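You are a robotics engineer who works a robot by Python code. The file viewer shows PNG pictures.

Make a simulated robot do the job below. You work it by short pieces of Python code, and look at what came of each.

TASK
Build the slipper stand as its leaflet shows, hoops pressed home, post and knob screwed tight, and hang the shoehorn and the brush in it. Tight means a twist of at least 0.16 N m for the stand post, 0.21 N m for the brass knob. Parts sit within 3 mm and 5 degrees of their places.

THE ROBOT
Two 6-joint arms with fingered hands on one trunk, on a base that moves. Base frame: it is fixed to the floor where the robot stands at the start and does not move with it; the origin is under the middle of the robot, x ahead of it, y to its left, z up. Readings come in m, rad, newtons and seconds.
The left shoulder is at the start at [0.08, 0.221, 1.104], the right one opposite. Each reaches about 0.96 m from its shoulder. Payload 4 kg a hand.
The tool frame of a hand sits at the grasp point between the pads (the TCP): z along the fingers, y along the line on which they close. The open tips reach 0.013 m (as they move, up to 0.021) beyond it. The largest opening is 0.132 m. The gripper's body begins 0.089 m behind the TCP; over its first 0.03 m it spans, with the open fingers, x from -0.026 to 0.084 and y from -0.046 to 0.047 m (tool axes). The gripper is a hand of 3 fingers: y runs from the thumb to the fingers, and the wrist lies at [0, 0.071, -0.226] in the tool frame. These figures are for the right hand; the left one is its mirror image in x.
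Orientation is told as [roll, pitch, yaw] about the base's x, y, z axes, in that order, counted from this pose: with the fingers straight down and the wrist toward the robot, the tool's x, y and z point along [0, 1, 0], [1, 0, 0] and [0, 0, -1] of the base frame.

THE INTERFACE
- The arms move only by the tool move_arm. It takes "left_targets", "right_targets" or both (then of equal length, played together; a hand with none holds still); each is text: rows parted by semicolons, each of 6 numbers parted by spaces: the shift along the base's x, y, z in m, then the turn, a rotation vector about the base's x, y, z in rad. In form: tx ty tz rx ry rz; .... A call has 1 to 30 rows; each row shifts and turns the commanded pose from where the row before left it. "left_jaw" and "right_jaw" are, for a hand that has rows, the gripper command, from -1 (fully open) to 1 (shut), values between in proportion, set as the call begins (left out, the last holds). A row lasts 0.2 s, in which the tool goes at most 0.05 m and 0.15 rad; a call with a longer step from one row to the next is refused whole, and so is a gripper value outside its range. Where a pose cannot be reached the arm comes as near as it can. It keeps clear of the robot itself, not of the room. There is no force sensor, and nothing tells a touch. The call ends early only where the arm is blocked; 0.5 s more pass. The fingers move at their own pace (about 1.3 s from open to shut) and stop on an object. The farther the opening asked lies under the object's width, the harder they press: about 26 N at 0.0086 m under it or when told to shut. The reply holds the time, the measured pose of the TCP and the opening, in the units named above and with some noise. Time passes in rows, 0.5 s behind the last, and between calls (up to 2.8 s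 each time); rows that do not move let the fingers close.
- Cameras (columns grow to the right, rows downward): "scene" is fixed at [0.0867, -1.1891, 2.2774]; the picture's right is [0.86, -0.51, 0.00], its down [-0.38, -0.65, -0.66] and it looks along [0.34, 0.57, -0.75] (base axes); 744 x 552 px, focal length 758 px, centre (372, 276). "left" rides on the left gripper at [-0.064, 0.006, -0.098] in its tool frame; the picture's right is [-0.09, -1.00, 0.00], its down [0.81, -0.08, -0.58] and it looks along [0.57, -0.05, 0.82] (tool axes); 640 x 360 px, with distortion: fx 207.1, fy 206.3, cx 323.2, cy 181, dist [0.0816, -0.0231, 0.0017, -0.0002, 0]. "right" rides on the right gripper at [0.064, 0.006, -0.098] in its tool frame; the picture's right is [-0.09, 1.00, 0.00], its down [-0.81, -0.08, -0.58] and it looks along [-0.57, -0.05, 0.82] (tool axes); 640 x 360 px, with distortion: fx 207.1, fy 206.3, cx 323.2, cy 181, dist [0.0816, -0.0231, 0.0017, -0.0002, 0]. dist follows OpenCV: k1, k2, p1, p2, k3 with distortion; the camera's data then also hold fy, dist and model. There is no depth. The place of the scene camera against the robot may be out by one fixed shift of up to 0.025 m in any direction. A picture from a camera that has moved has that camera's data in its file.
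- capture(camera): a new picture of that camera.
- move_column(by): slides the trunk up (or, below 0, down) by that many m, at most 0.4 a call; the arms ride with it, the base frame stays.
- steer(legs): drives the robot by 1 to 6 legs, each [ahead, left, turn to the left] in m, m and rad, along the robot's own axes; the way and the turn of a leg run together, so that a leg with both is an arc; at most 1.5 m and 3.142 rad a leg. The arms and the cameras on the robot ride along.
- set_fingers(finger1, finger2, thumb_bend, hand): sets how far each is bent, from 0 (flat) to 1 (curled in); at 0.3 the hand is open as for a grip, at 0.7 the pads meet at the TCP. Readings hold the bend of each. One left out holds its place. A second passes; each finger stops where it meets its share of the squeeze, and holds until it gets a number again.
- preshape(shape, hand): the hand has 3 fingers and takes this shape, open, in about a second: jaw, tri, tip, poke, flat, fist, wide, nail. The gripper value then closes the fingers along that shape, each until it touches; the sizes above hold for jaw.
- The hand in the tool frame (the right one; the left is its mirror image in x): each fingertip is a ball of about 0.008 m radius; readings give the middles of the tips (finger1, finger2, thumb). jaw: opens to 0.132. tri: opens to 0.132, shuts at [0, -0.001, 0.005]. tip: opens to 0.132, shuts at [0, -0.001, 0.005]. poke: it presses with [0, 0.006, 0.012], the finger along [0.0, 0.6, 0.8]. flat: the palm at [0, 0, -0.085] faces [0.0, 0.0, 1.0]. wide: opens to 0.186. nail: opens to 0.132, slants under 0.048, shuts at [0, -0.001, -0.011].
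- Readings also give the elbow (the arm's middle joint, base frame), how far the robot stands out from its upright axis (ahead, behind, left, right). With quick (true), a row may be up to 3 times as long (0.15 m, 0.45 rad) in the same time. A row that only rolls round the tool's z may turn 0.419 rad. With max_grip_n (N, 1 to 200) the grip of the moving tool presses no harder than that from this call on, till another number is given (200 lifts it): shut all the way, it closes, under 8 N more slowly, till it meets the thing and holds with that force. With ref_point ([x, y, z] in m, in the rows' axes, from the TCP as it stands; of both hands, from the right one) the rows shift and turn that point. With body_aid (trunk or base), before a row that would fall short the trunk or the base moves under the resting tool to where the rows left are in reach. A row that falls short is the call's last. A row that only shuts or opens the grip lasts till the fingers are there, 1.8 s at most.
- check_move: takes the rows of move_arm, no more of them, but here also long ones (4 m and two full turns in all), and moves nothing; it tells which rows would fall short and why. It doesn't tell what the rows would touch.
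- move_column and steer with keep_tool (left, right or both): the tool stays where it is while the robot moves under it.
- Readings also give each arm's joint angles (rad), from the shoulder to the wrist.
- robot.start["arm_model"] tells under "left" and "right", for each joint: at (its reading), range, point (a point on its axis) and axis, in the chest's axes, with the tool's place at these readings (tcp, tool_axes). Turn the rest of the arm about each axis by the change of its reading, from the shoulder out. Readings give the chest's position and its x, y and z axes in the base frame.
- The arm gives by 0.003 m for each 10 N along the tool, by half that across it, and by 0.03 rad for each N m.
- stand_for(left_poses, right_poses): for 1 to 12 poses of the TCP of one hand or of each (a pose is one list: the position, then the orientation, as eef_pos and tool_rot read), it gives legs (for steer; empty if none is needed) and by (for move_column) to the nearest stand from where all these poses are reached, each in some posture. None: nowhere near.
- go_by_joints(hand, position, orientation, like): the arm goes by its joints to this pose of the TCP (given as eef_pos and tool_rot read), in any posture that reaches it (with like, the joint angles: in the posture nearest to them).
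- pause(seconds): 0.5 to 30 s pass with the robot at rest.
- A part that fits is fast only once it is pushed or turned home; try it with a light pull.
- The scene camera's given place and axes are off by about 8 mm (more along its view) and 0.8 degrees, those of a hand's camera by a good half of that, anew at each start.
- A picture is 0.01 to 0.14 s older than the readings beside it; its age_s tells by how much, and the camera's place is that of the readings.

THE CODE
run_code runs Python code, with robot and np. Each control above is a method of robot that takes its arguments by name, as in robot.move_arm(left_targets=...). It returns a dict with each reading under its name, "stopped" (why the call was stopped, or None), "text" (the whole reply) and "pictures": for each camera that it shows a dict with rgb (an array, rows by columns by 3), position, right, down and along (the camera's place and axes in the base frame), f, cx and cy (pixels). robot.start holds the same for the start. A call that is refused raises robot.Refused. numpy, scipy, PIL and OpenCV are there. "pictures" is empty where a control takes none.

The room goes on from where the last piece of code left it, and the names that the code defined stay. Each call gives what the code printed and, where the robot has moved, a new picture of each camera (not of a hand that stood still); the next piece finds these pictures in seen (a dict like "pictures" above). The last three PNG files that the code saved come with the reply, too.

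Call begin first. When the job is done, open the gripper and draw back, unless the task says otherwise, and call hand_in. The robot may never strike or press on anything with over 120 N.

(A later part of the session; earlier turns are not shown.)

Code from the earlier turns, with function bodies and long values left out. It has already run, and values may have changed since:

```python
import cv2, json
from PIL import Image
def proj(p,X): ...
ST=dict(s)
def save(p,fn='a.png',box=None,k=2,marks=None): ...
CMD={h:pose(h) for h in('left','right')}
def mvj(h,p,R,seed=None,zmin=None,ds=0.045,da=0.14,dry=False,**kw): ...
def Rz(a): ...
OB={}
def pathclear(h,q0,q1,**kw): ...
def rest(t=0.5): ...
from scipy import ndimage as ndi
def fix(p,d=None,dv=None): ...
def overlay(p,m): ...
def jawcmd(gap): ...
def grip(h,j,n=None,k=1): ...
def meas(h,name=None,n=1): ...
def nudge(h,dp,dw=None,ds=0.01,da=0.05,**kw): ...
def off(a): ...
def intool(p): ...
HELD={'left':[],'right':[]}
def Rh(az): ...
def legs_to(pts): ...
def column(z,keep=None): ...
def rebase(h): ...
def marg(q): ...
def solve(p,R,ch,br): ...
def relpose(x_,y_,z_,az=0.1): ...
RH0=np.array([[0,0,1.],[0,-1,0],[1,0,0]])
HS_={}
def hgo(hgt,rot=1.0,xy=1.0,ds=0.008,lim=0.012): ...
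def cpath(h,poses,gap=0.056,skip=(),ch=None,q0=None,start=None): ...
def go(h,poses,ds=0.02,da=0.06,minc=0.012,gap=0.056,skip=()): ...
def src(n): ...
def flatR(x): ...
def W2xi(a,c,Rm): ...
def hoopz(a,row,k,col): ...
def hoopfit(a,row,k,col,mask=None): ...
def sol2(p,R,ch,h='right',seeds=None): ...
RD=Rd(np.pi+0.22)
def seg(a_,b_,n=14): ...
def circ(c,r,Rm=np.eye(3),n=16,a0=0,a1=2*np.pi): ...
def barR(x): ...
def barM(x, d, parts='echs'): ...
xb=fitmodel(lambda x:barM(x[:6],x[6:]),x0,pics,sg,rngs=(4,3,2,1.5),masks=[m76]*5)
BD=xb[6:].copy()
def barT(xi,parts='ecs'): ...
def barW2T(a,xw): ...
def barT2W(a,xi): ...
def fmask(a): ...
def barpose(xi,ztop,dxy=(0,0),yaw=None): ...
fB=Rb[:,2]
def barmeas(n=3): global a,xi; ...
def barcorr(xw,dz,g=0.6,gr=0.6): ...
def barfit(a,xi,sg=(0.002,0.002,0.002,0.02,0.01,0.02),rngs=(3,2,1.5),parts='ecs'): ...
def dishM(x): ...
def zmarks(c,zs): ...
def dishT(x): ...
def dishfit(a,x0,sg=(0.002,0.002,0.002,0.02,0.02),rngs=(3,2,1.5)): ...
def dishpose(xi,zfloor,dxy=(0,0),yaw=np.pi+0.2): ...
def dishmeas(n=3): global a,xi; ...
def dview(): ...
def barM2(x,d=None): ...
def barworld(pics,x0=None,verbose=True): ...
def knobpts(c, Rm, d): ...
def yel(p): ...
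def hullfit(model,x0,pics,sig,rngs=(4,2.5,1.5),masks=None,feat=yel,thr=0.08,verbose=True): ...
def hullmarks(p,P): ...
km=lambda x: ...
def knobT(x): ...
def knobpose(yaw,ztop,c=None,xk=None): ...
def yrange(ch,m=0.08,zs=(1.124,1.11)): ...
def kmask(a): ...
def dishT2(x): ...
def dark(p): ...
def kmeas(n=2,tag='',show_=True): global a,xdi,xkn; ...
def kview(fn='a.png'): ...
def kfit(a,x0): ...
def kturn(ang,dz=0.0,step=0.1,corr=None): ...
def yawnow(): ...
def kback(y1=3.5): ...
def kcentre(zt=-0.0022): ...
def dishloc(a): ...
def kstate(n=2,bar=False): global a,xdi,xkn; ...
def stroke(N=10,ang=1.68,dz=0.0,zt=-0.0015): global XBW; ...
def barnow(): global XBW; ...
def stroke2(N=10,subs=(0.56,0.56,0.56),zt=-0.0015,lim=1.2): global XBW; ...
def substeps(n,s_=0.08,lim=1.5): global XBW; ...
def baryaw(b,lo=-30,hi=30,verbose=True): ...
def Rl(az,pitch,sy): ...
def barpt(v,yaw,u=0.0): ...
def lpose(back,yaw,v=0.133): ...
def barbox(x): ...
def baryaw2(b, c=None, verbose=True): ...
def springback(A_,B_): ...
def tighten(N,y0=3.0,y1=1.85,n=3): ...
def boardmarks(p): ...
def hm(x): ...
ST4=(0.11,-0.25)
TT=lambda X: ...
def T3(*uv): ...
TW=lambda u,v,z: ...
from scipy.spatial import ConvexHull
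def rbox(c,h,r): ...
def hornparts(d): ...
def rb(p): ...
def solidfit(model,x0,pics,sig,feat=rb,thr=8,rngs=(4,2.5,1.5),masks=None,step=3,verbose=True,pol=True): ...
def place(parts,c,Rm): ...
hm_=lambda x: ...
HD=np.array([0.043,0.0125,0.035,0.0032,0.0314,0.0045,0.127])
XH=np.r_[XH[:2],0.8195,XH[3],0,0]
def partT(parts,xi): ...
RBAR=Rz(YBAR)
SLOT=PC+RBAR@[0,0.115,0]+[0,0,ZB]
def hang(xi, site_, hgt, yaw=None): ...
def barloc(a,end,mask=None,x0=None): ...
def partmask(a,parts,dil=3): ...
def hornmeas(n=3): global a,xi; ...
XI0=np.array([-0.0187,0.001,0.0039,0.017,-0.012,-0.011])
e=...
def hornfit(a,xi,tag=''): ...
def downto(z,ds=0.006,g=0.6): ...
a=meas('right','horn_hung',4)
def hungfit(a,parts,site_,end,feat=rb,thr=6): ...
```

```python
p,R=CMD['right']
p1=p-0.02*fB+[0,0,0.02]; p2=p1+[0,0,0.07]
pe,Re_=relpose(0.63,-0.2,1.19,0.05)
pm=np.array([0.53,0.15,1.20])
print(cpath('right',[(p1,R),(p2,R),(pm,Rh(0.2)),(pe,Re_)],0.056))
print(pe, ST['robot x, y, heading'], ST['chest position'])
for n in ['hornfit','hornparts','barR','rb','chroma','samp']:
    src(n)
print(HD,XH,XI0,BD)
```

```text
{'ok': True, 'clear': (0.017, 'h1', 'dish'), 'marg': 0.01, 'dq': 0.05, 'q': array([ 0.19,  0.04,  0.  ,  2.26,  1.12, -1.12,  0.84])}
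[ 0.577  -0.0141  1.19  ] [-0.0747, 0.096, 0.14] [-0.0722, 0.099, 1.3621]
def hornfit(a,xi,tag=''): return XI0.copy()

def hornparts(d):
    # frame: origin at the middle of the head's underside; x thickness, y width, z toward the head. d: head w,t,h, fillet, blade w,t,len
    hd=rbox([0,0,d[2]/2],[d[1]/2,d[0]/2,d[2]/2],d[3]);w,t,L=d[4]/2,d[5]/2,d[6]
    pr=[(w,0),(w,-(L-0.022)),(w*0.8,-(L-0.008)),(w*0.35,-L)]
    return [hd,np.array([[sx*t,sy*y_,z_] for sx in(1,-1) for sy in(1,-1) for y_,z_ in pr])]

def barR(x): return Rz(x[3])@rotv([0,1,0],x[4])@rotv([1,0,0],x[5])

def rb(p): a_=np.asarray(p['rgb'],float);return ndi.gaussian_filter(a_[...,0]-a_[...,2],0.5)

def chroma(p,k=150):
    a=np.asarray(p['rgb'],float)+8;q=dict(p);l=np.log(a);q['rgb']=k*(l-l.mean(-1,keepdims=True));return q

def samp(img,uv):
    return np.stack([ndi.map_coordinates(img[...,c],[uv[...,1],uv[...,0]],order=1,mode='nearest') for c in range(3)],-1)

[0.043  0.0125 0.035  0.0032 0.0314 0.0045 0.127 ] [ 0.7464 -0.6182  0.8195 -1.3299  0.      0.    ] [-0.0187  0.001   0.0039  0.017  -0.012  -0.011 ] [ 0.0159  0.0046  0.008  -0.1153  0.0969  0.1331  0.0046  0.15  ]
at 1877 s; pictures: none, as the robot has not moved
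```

```python
p,R=CMD['right']
p1=p-0.01*fB+[0,0,0.02]; p2=p1+[0,0,0.08]
pe,Re_=relpose(0.65,-0.2,1.20,0.05)
pm=np.array([0.58,0.18,1.21])
path=[(p1,R),(p2,R),(pm,Rh(0.2)),(pe,Re_)]
c=cpath('right',path,0.056);print(c)
if c['ok'] and c['marg']>0.05:
    go('right',path,0.025,0.06);print(ST['right_joint angles'],ST.get('stopped'))
```

```text
{'ok': True, 'clear': (0.017, 'h3', 'dish'), 'marg': 0.1, 'dq': 0.04, 'q': array([ 0.18,  0.11,  0.  ,  2.22,  1.1 , -1.12,  0.86])}
[0.183, 0.11, 0.0, 2.224, 1.103, -1.127, 0.862] None
at 1882 s; pictures: scene, right
```

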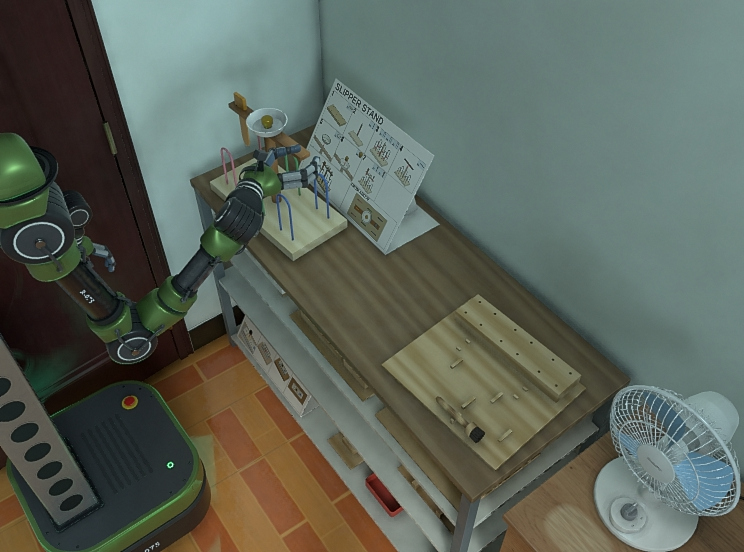

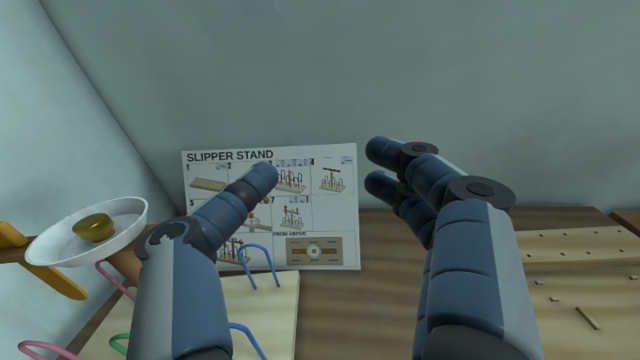

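```python
print(OB['leaf'])
legs_to([ST4])
column(1.43)
pg=TW(-0.057,0.035,0.95)
q=solve(pg,RD,None,1);print(q, ST['right_joint angles'])
q2=solve(pg,RD,None,-1);print(q2)
for q_ in (q,q2):
    if q_ is not None: print(pathclear('right',ST['right_joint angles'],q_,gap=0.056),marg(q_))
mvj('right',pg,RD,q,dry=True)
```

```text
(array([0.845, 0.185, 0.93 ]), array([[ 0.8761, -0.1564,  0.4561],
       [ 0.1387,  0.9877,  0.0722],
       [-0.4618,  0.    ,  0.887 ]]), array([0.005, 0.21 , 0.15 ]))
base [0.1161, -0.2563, 0.147] [0.668, 0.29, 0.295, 0.351]
None [0.182, 0.113, 0.0, 2.225, 1.1, -1.129, 0.871]
[ 0.4712  0.1375  0.      1.8817  0.3441 -1.4077  2.6477]
(0.095, 'h0', 'tray') 0.3522887571989535
q1 [ 0.4712  0.1375  0.      1.8817  0.3441 -1.4077  2.6477] 
 [[ 0.7852 -0.3619  1.2685]
 [ 0.7981 -0.3925  1.2161]
 [ 0.8014 -0.4249  1.165 ]
 [ 0.7957 -0.4573  1.1169]
 [ 0.7821 -0.4883  1.073 ]
 [ 0.7624 -0.5164  1.0343]
 [ 0.7387 -0.5408  1.0011]
 [ 0.7132 -0.5611  0.9735]
 [ 0.6878 -0.5776  0.9509]]
at 1888 s; pictures: scene, right, left
```

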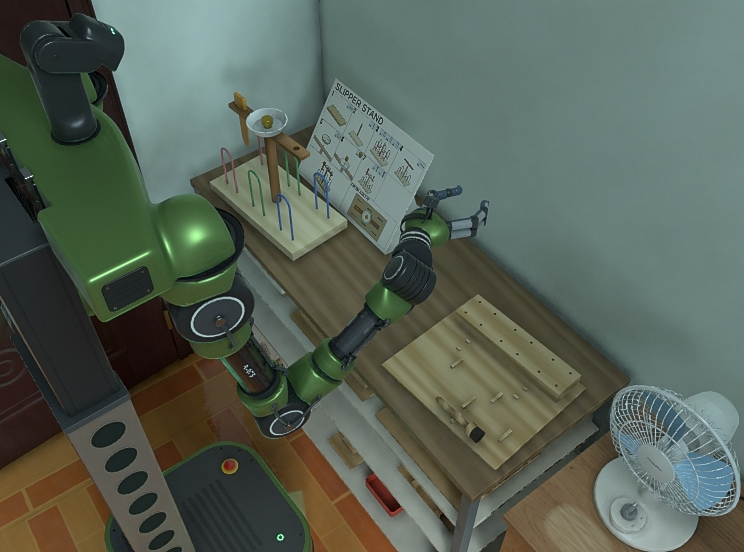

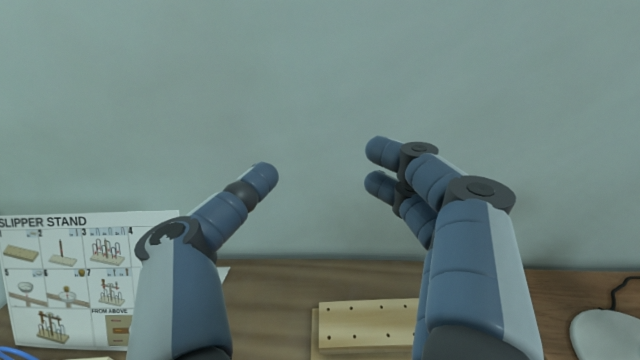

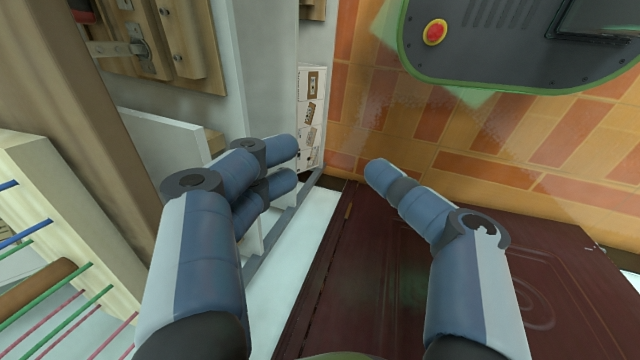

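```python
mvj('right',TW(-0.057,0.035,0.95),RD,q2,ds=0.03,da=0.1)
grip('right',jawcmd(0.075),200)
BPs=[meas('right',None,2)]
for P_ in (TW(-0.057,0.075,0.90),TW(-0.04,0.02,0.885),TW(-0.075,0.02,0.885),TW(-0.057,0.0,0.885)):
    go('right',[(P_,RD)],0.02,0.06,gap=0.075);BPs.append(meas('right',None,2))
print([off(b)[0] for b in BPs],ST['right_joint angles'])
ims=[np.asarray(b['rgb']) for b in BPs]
Image.fromarray(np.vstack([np.hstack(ims[:2]),np.hstack(ims[2:4])])).save('a.png')
save(BPs[-1],'b.png',(160,40,480,340),3)
```

```text
[array([-0.1,  0.3, -0.7]), array([ 1.3,  1.6, -0.4]), array([ 1.5,  2.3, -1.2]), array([ 0. ,  2.8, -1.3]), array([ 1. ,  1.6, -1.2])] [0.534, 0.145, 0.0, 1.677, 0.398, -1.246, 2.519]
at 1900 s; pictures: scene, right, a.png, b.png
```

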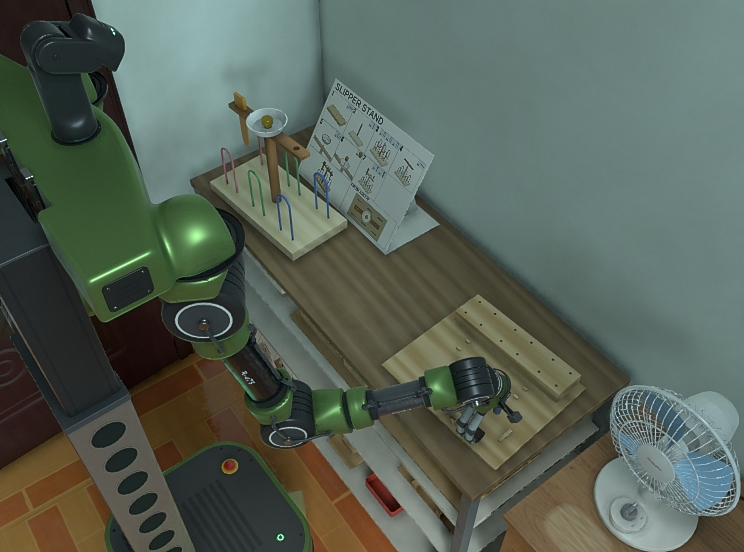

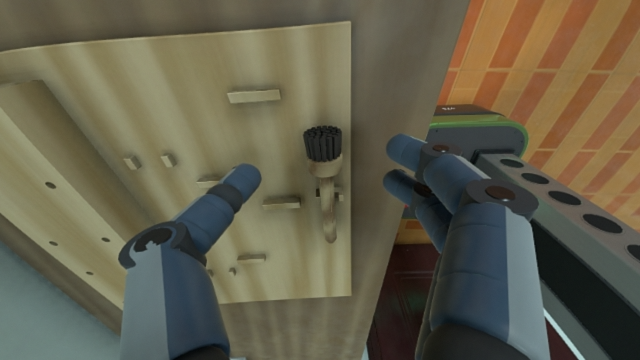

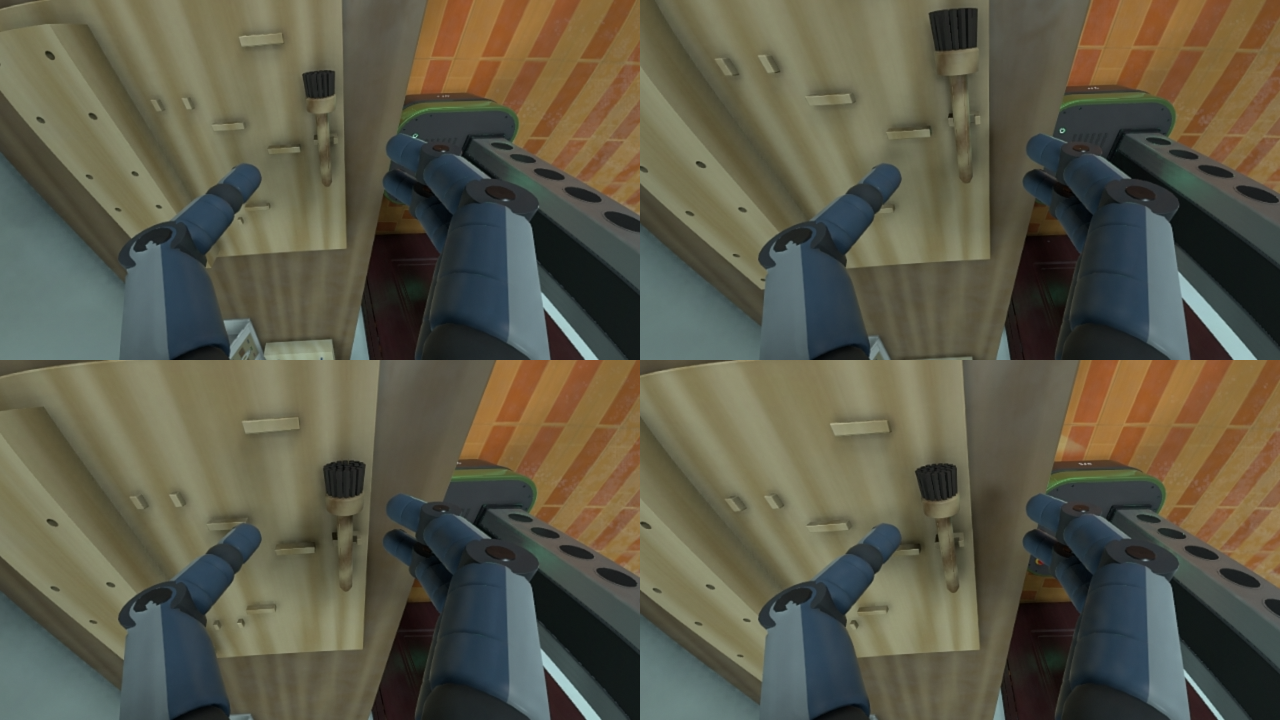

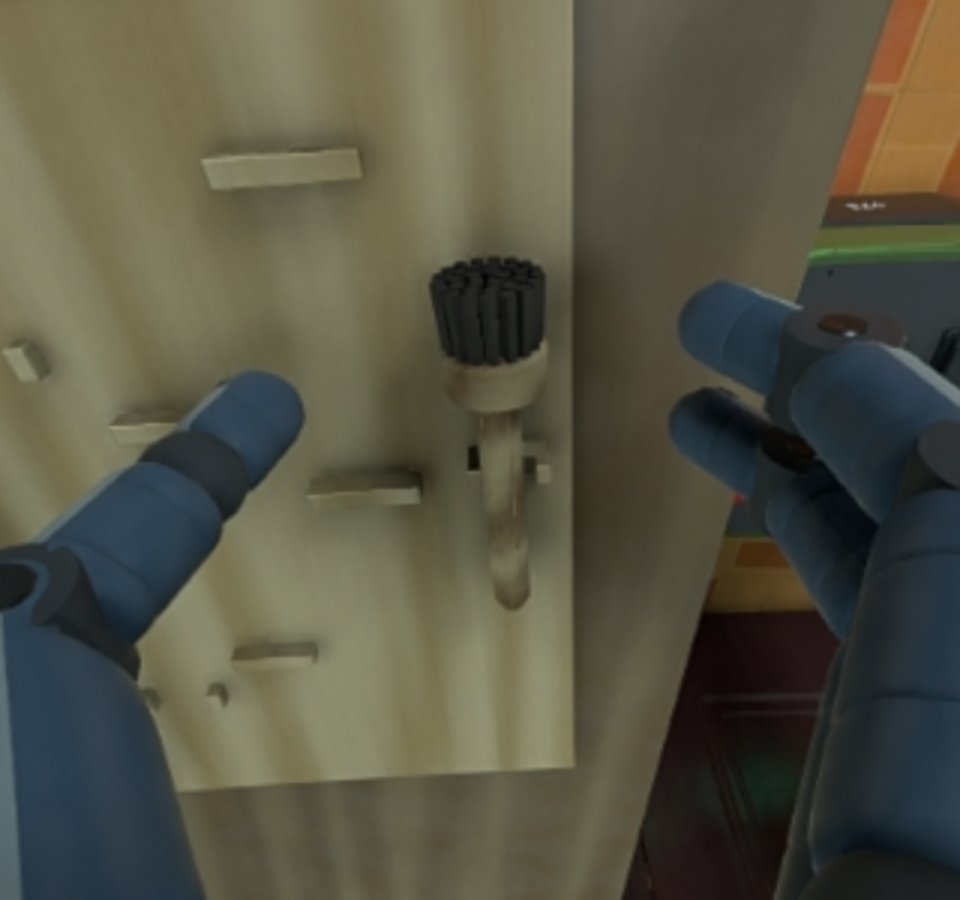

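```python
def ring(r,z,n=24):
    t=np.arange(n)*2*np.pi/n;return np.c_[r*np.cos(t),r*np.sin(t),np.full(n,z)]
def brushparts(d):
    # d: collar r, collar h, bristle r low, bristle r top, head h, handle r, handle length
    rc,hc,r0,r1,hh,rh,L=d
    return [np.vstack([ring(rc-0.001,0),ring(rc,0.001),ring(rc,hc)]),np.vstack([ring(r0,hc),ring(r1,hh)]),
            np.vstack([ring(rh,0,16),ring(rh,-(L-rh),16),ring(rh*0.87,-(L-rh*0.5),16),ring(rh*0.5,-(L-rh*0.13),16),[[0,0,-L]]])]
rgbf=lambda p:ndi.gaussian_filter(np.asarray(p['rgb'],float),(0.5,0.5,0))
BPf=[fix(b) for b in BPs]
x0=np.r_[TW(-0.057,0.035,0.823),0.22-np.pi/2,0,0, 0.015,0.015,0.0135,0.015,0.037,0.007,0.102]
mod=lambda x:place(brushparts(x[6:]),x[:3],flatR(x))
def show(x,pics,fn='a.png',half=(70,110),k=3):
    out=[]
    for p in pics:
        c=proj(p,np.vstack(mod(x))).mean(0);box=(int(c[0]-half[0]),int(c[1]-half[1]),int(c[0]+half[0]),int(c[1]+half[1]))
        mk=np.vstack([proj(p,q)[ConvexHull(proj(p,q)).vertices] for q in mod(x)])
        im=np.array(Image.fromarray(np.asarray(p['rgb'])).crop(box).resize((2*half[0]*k,2*half[1]*k),Image.BICUBIC))
        for q in mod(x):
            uv=proj(p,q);uv=uv[ConvexHull(uv).vertices];cv2.polylines(im,[(((uv+0.5-box[:2])*k-0.5)*16).round().astype(np.int32)],True,(255,0,0),1,cv2.LINE_AA,4)
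        out.append(im)
    Image.fromarray(np.hstack(out)).save(fn)
show(x0,BPf[1:],'a.png',(45,100),4)
x=solidfit(mod,x0,BPf,[0.004,0.004,0.003,0.03,0.03,1e-5,0.002,0.003,0.002,0.002,0.003,0.001,0.006],feat=rgbf,thr=5,rngs=(5,3,2,1.5))
print(TT(x[:3]),x[3:6],x[6:]*1000);show(x,BPf[1:],'b.png',(45,100),4)
```

```text
n [72, 121, 70, 75, 75] of [86, 136, 99, 97, 85] med 0.29
[-57.   33.9 822.7] [-1.3648 -0.003  -0.    ] [ 15.6809  14.9087  14.629   15.7579  35.6724   7.0548 100.3487]
at 1900 s; pictures: a.png, b.png
```

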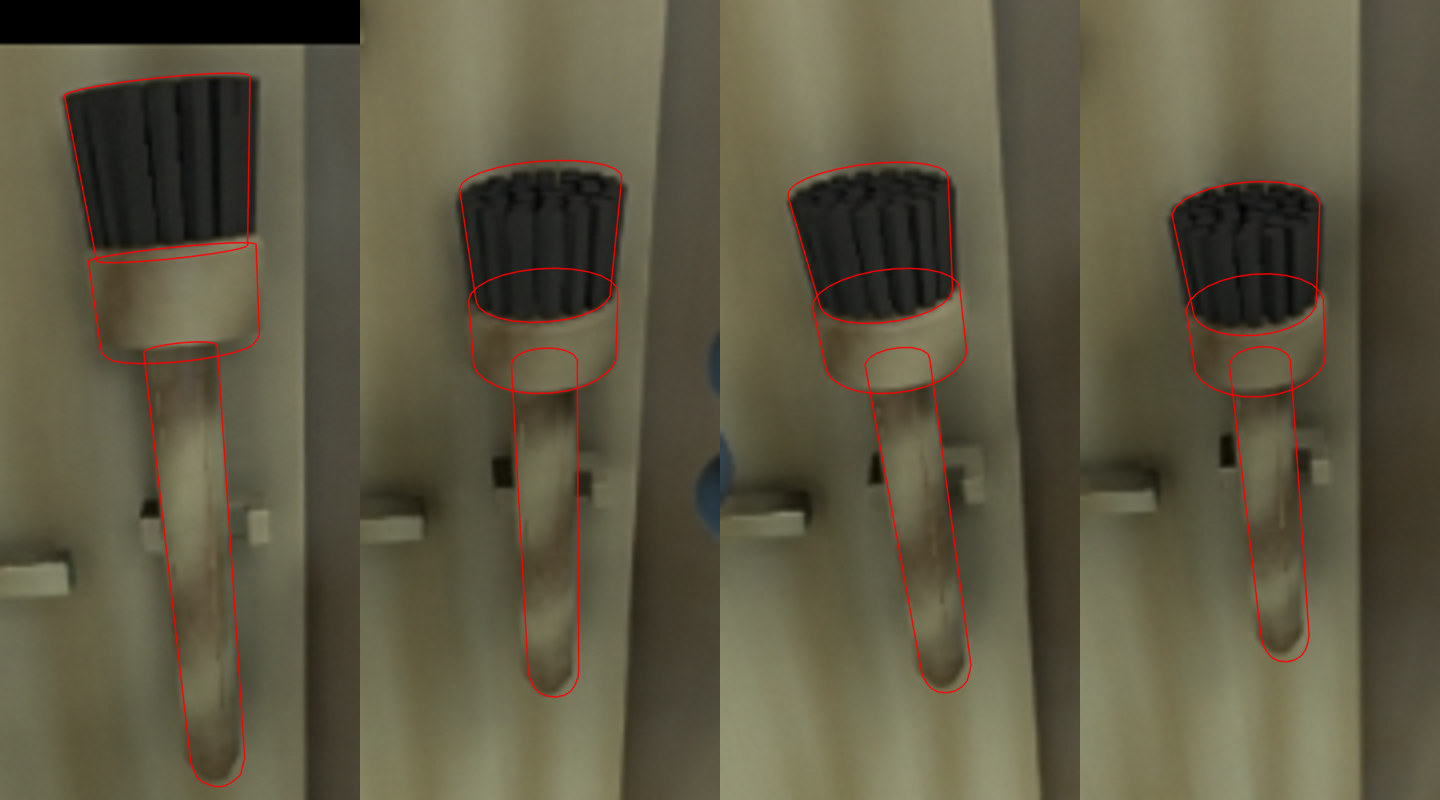

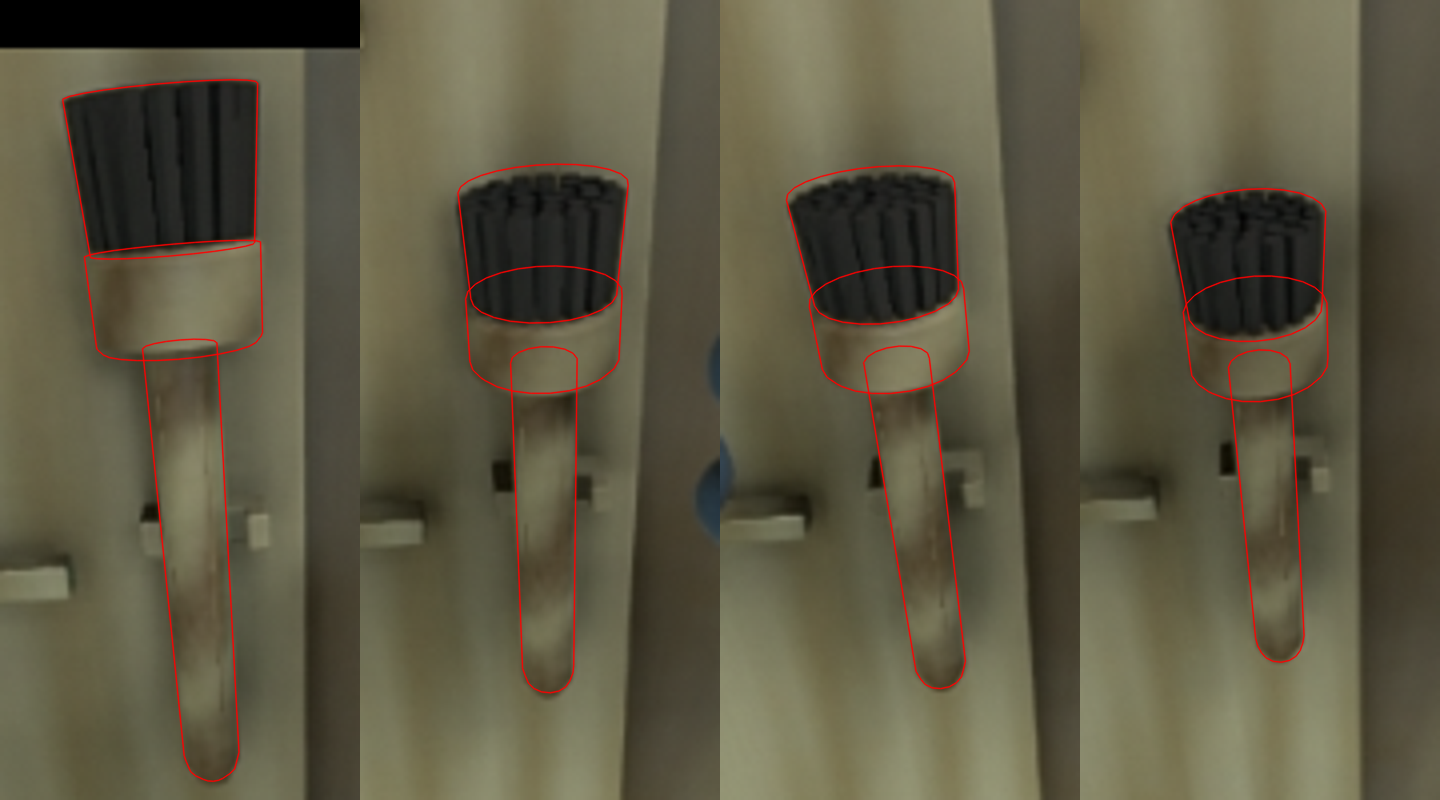

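```python
BR=x[6:].copy();XBr=x[:6].copy();BRP=brushparts(BR)
TGT=np.array([-0.0185,0.0,0.0045])
def graspof(x,up=0):
    x=np.r_[x[:4],0,0];R=flatR(x)@RH0.T;return x[:3]-R@TGT+[0,0,up],R
grip('right',jawcmd(0.054),200)
p,R=graspof(XBr,0.03);go('right',[(p,R)],0.012,0.05,gap=0.054,minc=0.005)
def brushlying(a,x0):
    m=lambda x:place(BRP,x[:3],flatR(x))
    return solidfit(m,x0,[fix(a)],[0.003,0.003,0.0008,0.02,0.004,1e-5],feat=rgbf,thr=5,rngs=(4,2.5,1.5),masks=[fmask(a)])
a=meas('right',None,3);xb=brushlying(a,XBr);print(TT(xb[:3]),xb[3:],off(a),W2xi(a,xb[:3],flatR(xb))[:6])
show(np.r_[xb,BR],[fix(a)],'a.png',(120,120),3);print(ST['right_joint angles'])
```

```text
Traceback (most recent call last):
  File "code254", line 6, in <module>
    p,R=graspof(XBr,0.03);go('right',[(p,R)],0.012,0.05,gap=0.054,minc=0.005)
                          ~~^^^^^^^^^^^^^^^^^^^^^^^^^^^^^^^^^^^^^^^^^^^^^^^^^
  File "code100", line 11, in go
    if not c['ok'] or c['clear'][0]<minc or c['dq']>0.45: raise Exception('path %s'%c)
                                                          ^^^^^^^^^^^^^^^^^^^^^^^^^^^^
Exception: path {'ok': True, 'clear': (0.002, 'h0', 'tray'), 'marg': 0.47, 'dq': 0.03, 'q': array([ 0.51,  0.11,  0.  ,  1.64,  0.39, -1.16,  2.53])}
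at 1902 s; pictures: scene, right
```

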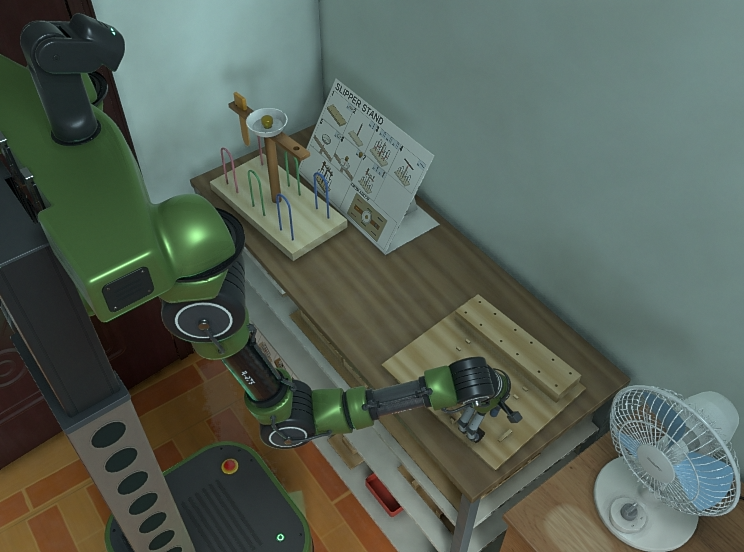

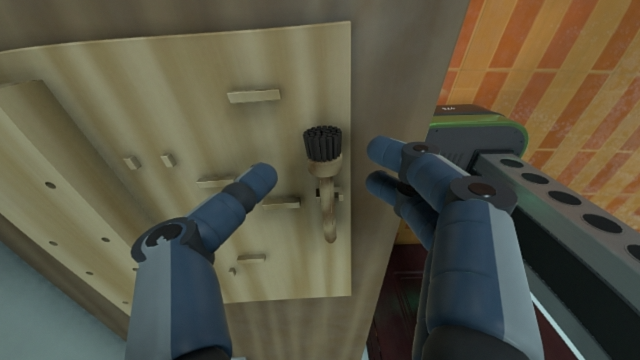

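```python
print(OB['tray'])
p,R=graspof(XBr,0.03);print(p);go('right',[(p,R)],0.012,0.05,gap=0.054,minc=0.005,skip=('tray',))
def brushlying(a,x0):
    m=lambda x:place(BRP,x[:3],flatR(x))
    return solidfit(m,x0,[fix(a)],[0.003,0.003,0.0008,0.02,0.004,1e-5],feat=rgbf,thr=5,rngs=(4,2.5,1.5),masks=[fmask(a)])
a=meas('right',None,3);xb=brushlying(a,XBr);print(TT(xb[:3]),xb[3:],off(a),W2xi(a,xb[:3],flatR(xb))[:6])
show(np.r_[xb,BR],[fix(a)],'a.png',(120,120),3);print(ST['right_joint angles'])
```

```text
(array([ 0.78, -0.46,  0.82]), array([[ 0.9759, -0.2182,  0.    ],
       [ 0.2182,  0.9759,  0.    ],
       [ 0.    ,  0.    ,  1.    ]]), array([0.165, 0.18 , 0.023]))
[ 0.6908 -0.5975  0.8572]
n [92] of [103] med 0.18
[-57.6  35.3 822.2] [-1.3654 -0.0089 -0.    ] (array([-0.2,  1.3, -0.6]), array([ 1.8,  5.7, -1.8])) [-0.0183  0.0002  0.0345  0.0051 -0.0123 -0.0015]
[0.504, 0.113, 0.0, 1.637, 0.382, -1.168, 2.532]
at 1903 s; pictures: scene, right, a.png
```

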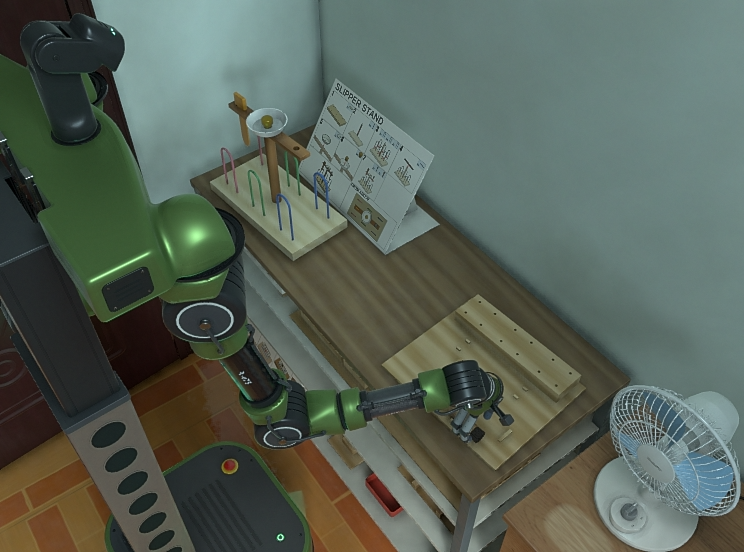

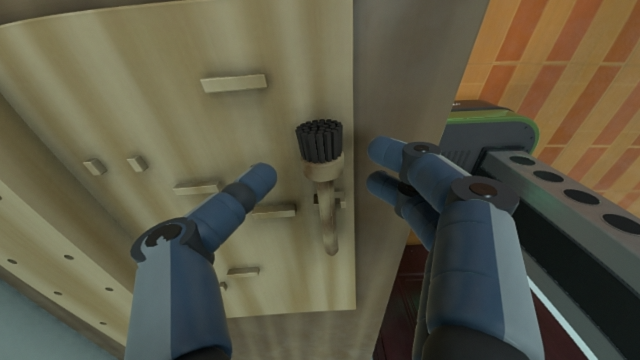

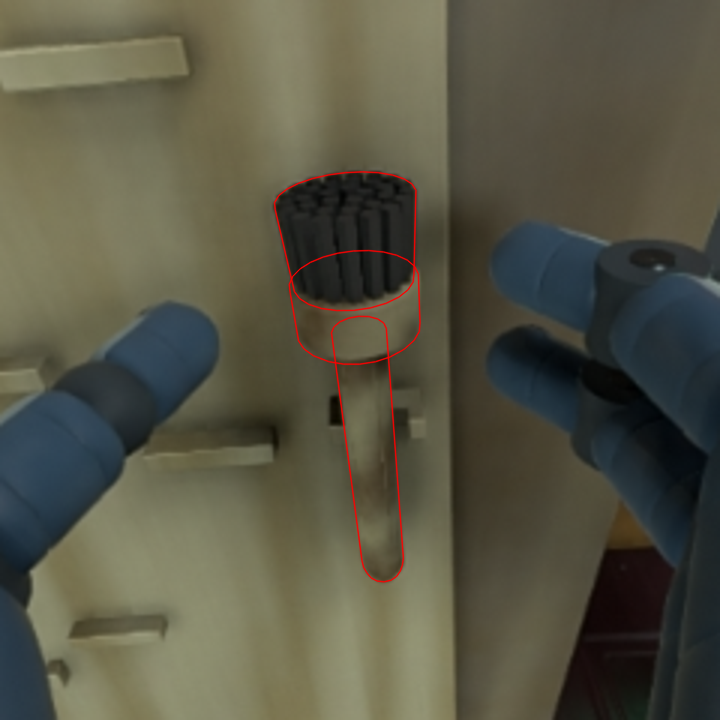

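```python
nudge('right',[0,0,-0.029],ds=0.006)
a=meas('right',None,3);xb=brushlying(a,np.r_[xb[:2],0.8225,xb[3],-0.005,0]);print(TT(xb[:3]),xb[3:],off(a),W2xi(a,xb[:3],flatR(xb))[:6],a['tp'])
show(np.r_[xb,BR],[fix(a)],'a.png',(120,120),3);print({k:v for k,v in ST.items() if 'right' in k and ('tip' in k or 'open' in k or 'bend' in k or 'finger' in k)})
```

```text
n [102] of [115] med 0.26
[-57.6  34.7 822.4] [-1.3632 -0.0039 -0.    ] (array([-1.2, -0.1, -0.9]), array([ 0. , -0.7,  0.6])) [-0.0193 -0.0005  0.0048 -0.0008 -0.0037 -0.0006] [ 0.6897 -0.5977  0.8273]
{'right_finger_gap': 0.0539, 'right_bend': [0.54, 0.54, 0.53], 'right_fingertips': [[0.0121, 0.0347, 0.0048], [-0.0119, 0.0348, 0.0057], [0.0002, -0.0358, 0.0037]]}
at 1905 s; pictures: scene, right, a.png
```

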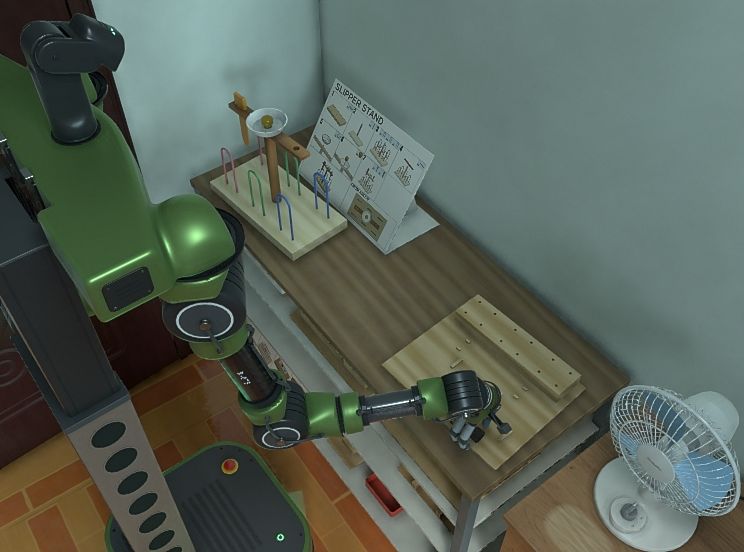

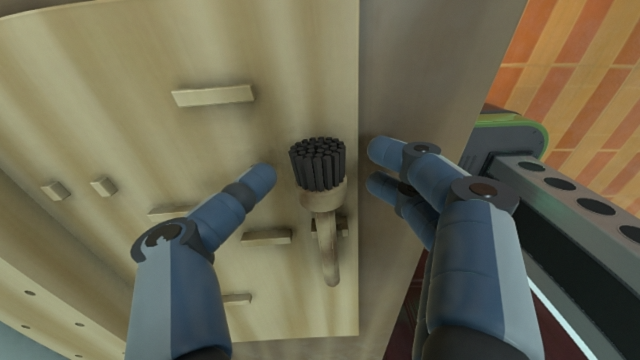

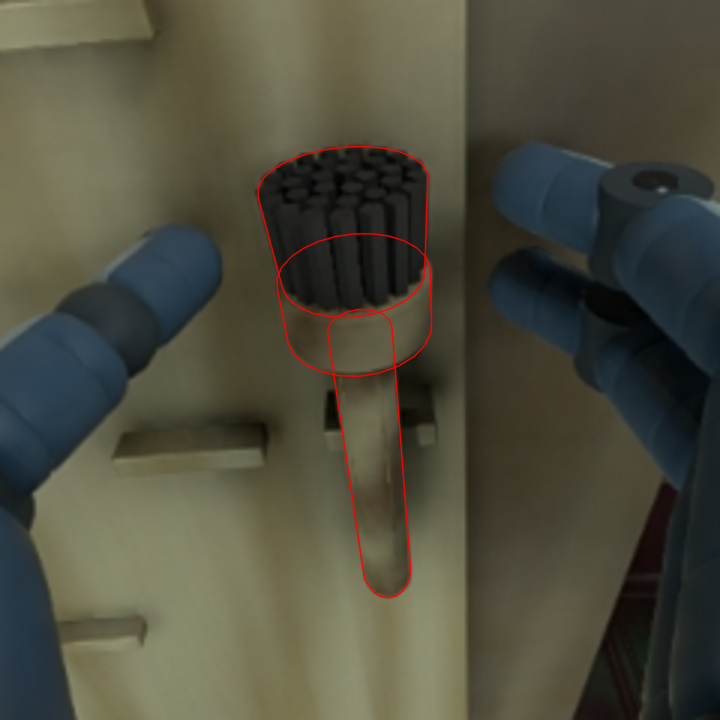

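```python
nudge('right',[0,0,-0.0005],ds=0.006)
grip('right',1,6,1);rest(1.0)
def gst(): print('gap',ST['right_finger_gap'],np.round(np.array(ST['right_fingertips'])*1000,1).tolist(),ST['right_bend'])
gst()
def brushfit(a,xi,sig=(0.002,0.001,0.002,1e-5,0.04,0.04),**kw):
    return solidfit(lambda x:partT(BRP,x),xi,[intool(a)],sig,feat=rgbf,thr=kw.get('thr',5),rngs=kw.get('rngs',(4,2.5,1.5)),masks=[fmask(a)],verbose=kw.get('verbose',True))
def showT(a,xi,fn='a.png',half=(120,120),k=3):
    p=intool(a);parts=partT(BRP,xi);c=proj(p,np.vstack(parts)).mean(0);box=(int(c[0]-half[0]),int(c[1]-half[1]),int(c[0]+half[0]),int(c[1]+half[1]))
    im=np.array(Image.fromarray(np.asarray(p['rgb'])).crop(box).resize((2*half[0]*k,2*half[1]*k),Image.BICUBIC));im0=im.copy()
    for q in parts:
        uv=proj(p,q);uv=uv[ConvexHull(uv).vertices];cv2.polylines(im,[(((uv+0.5-box[:2])*k-0.5)*16).round().astype(np.int32)],True,(255,0,0),1,cv2.LINE_AA,4)
    Image.fromarray(np.hstack([im0,im])).save(fn)
a=meas('right',None,3);xi=brushfit(a,np.array([-0.0193,0,0.0045,0,0,0]));print(xi,off(a));showT(a,xi);gst()
```

```text
gap 0.0277 [[12.1, 20.0, 5.0], [-11.8, 20.5, 5.1], [-0.4, -23.1, 3.7]] [0.63, 0.62, 0.61]
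n [91] of [98] med 0.16
[-0.0196 -0.0008  0.0055 -0.      0.0009 -0.0057] (array([-1.3, -0.1, -0.4]), array([-0.1, -0.7,  0.8]))
gap 0.0277 [[12.1, 20.0, 5.0], [-11.8, 20.5, 5.1], [-0.4, -23.1, 3.7]] [0.63, 0.62, 0.61]
at 1909 s; pictures: scene, right, a.png
```

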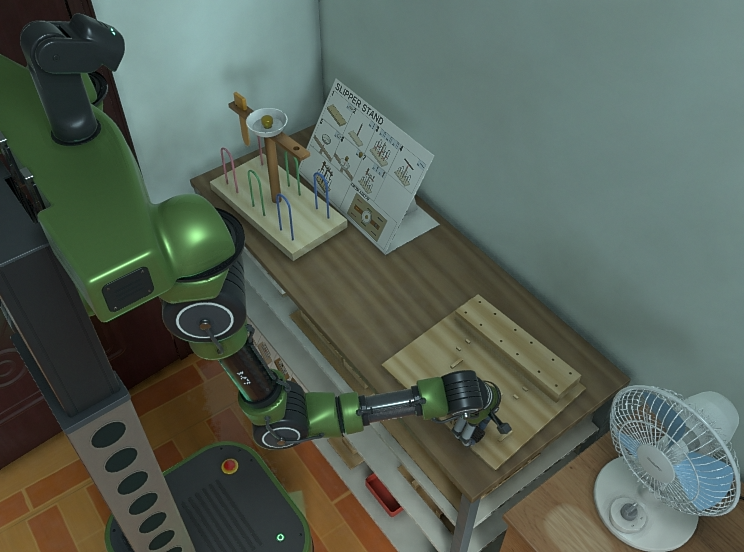

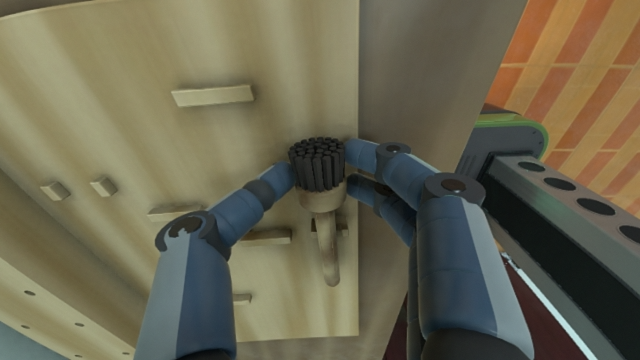

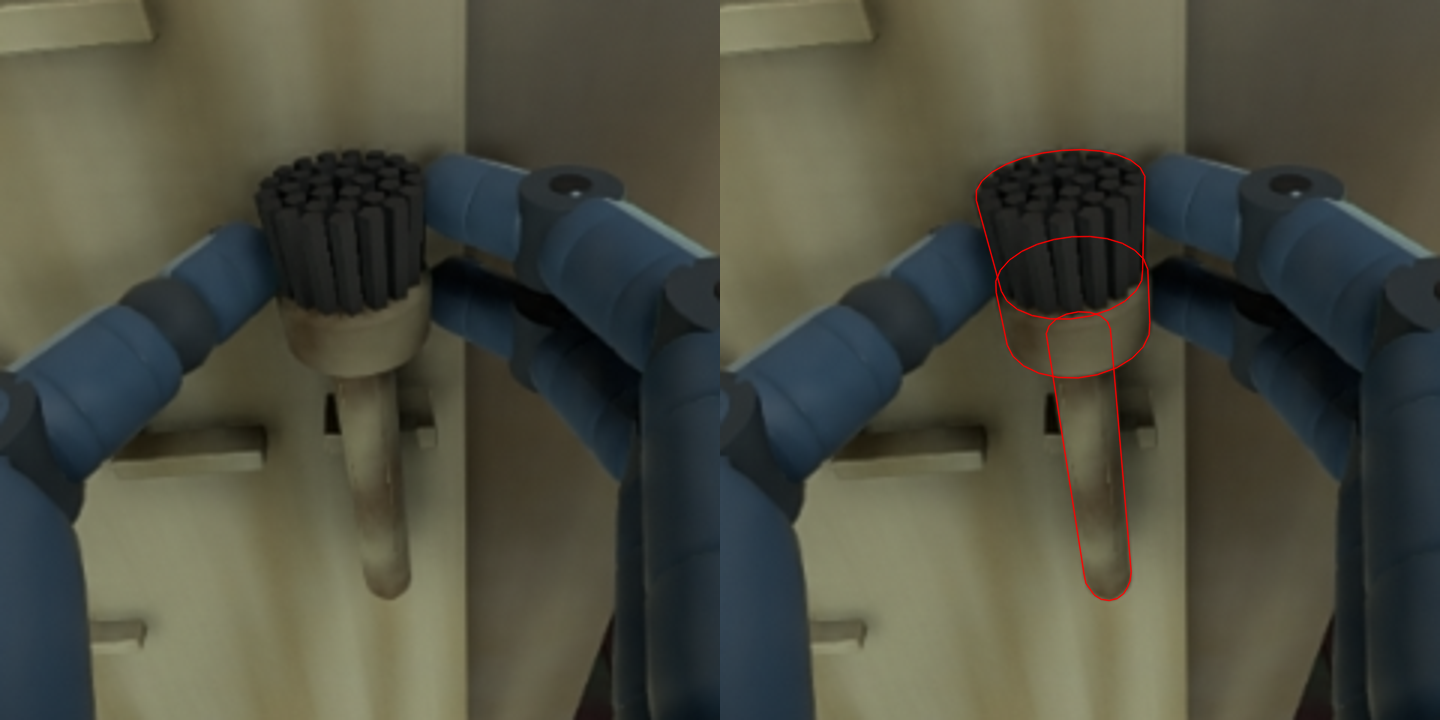

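```python
grip('right',1,11,1);rest(0.7);gst()
for dz in (0.003,0.006):
    nudge('right',[0,0,dz],ds=0.003)
    a=meas('right',None,3);xi=brushfit(a,xi);print(xi,a['tp']);gst()
showT(a,xi)
```

```text
gap 0.0279 [[12.1, 20.0, 5.0], [-11.8, 19.7, 4.7], [0.4, -23.3, 2.6]] [0.63, 0.63, 0.61]
n [92] of [97] med 0.14
[-0.0196 -0.0005  0.0053 -0.     -0.0055 -0.0041] [ 0.6895 -0.5958  0.8296]
gap 0.0279 [[12.1, 20.0, 5.0], [-11.8, 19.7, 4.7], [0.4, -23.3, 2.6]] [0.63, 0.63, 0.61]
n [94] of [96] med 0.14
[-0.0196 -0.0005  0.0052 -0.     -0.0063 -0.0035] [ 0.6912 -0.5972  0.8353]
gap 0.0279 [[12.1, 20.0, 5.0], [-11.8, 19.7, 4.7], [0.4, -23.3, 2.6]] [0.63, 0.63, 0.61]
at 1912 s; pictures: scene, right, a.png
```

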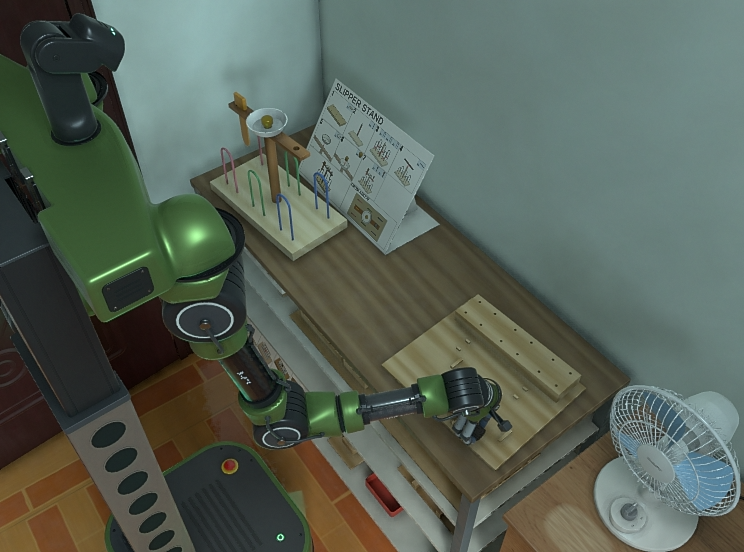

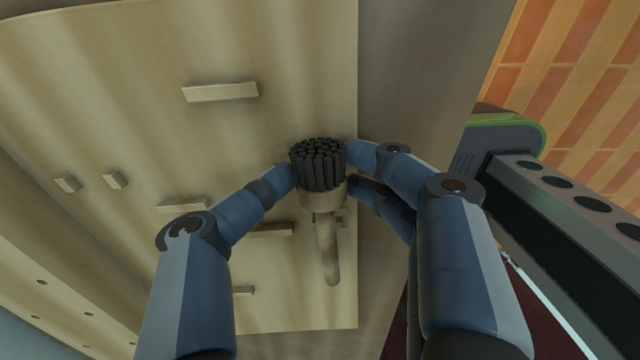

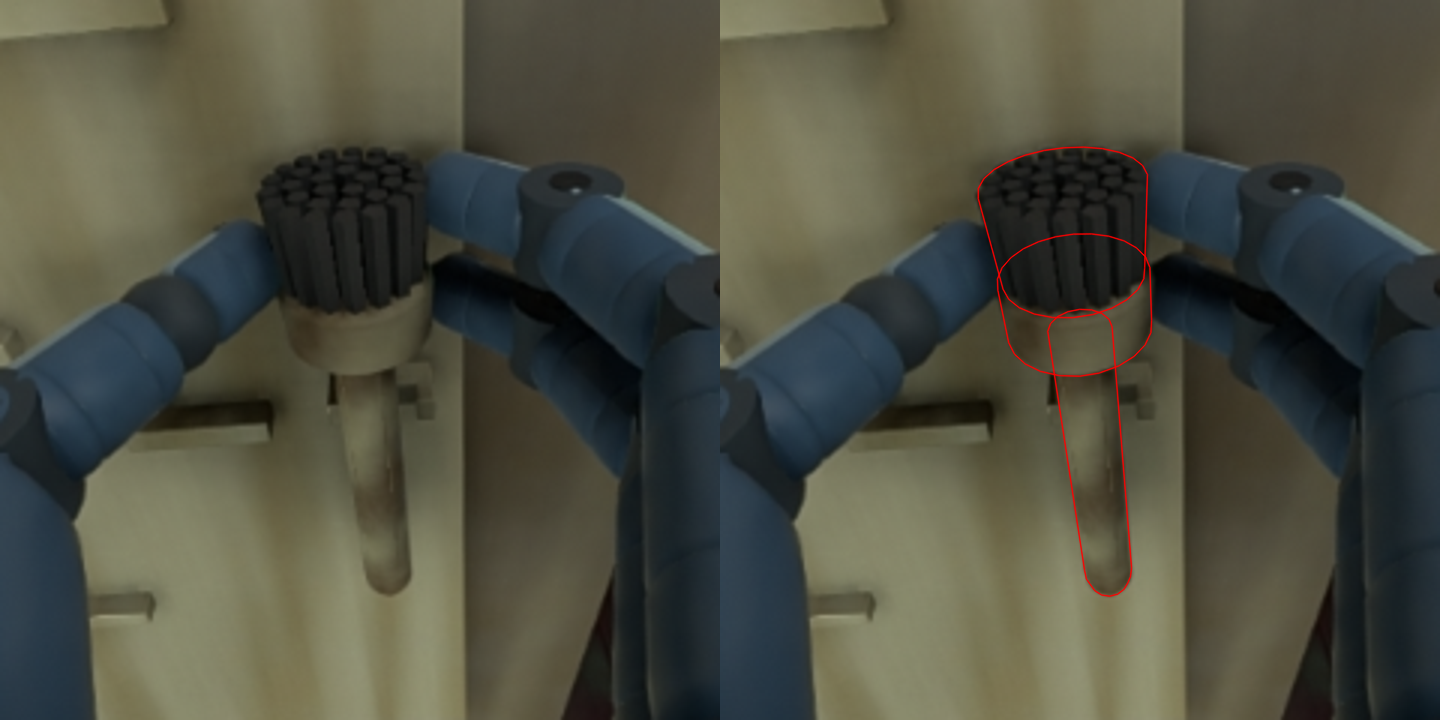

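```python
rest(2);a=meas('right',None,3);xi=brushfit(a,xi);print(xi)
nudge('right',[0,0,0.02],ds=0.005);a=meas('right',None,3);xi=brushfit(a,xi);print(xi);gst()
if abs(xi[2]-0.0052)<0.0015 and abs(xi[4])<0.05:
    nudge('right',[0,0,0.10],ds=0.015);a=meas('right',None,3);xi=brushfit(a,xi);print(xi);gst()
showT(a,xi)
pe,Re_=relpose(0.64,-0.2,1.23,0.05);q=solve(pe,Re_,None,-1);print(q,ST['right_joint angles'],pathclear('right',ST['right_joint angles'],q,gap=0.03))
mvj('right',pe,Re_,q,dry=True)
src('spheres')
```

```text
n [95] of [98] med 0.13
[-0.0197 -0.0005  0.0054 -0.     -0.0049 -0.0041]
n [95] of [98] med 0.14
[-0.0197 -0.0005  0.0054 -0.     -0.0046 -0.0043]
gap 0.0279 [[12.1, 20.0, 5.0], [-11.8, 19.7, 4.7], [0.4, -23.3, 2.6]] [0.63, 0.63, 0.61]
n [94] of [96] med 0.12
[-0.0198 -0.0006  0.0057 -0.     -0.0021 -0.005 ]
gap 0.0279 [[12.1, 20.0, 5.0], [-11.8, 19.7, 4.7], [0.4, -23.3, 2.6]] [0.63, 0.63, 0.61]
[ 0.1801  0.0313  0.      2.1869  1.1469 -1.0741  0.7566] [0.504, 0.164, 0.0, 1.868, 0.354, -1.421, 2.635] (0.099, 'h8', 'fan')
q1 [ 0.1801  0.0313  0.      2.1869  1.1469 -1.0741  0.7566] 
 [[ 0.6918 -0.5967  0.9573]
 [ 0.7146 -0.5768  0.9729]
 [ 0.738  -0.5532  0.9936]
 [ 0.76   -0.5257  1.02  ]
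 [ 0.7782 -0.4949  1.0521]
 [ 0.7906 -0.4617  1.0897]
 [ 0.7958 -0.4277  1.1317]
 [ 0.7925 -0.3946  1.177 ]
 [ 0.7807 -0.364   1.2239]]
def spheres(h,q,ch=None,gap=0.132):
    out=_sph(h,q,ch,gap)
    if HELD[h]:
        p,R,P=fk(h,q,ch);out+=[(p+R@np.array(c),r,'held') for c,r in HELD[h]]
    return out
at 1919 s; pictures: scene, right, a.png
```

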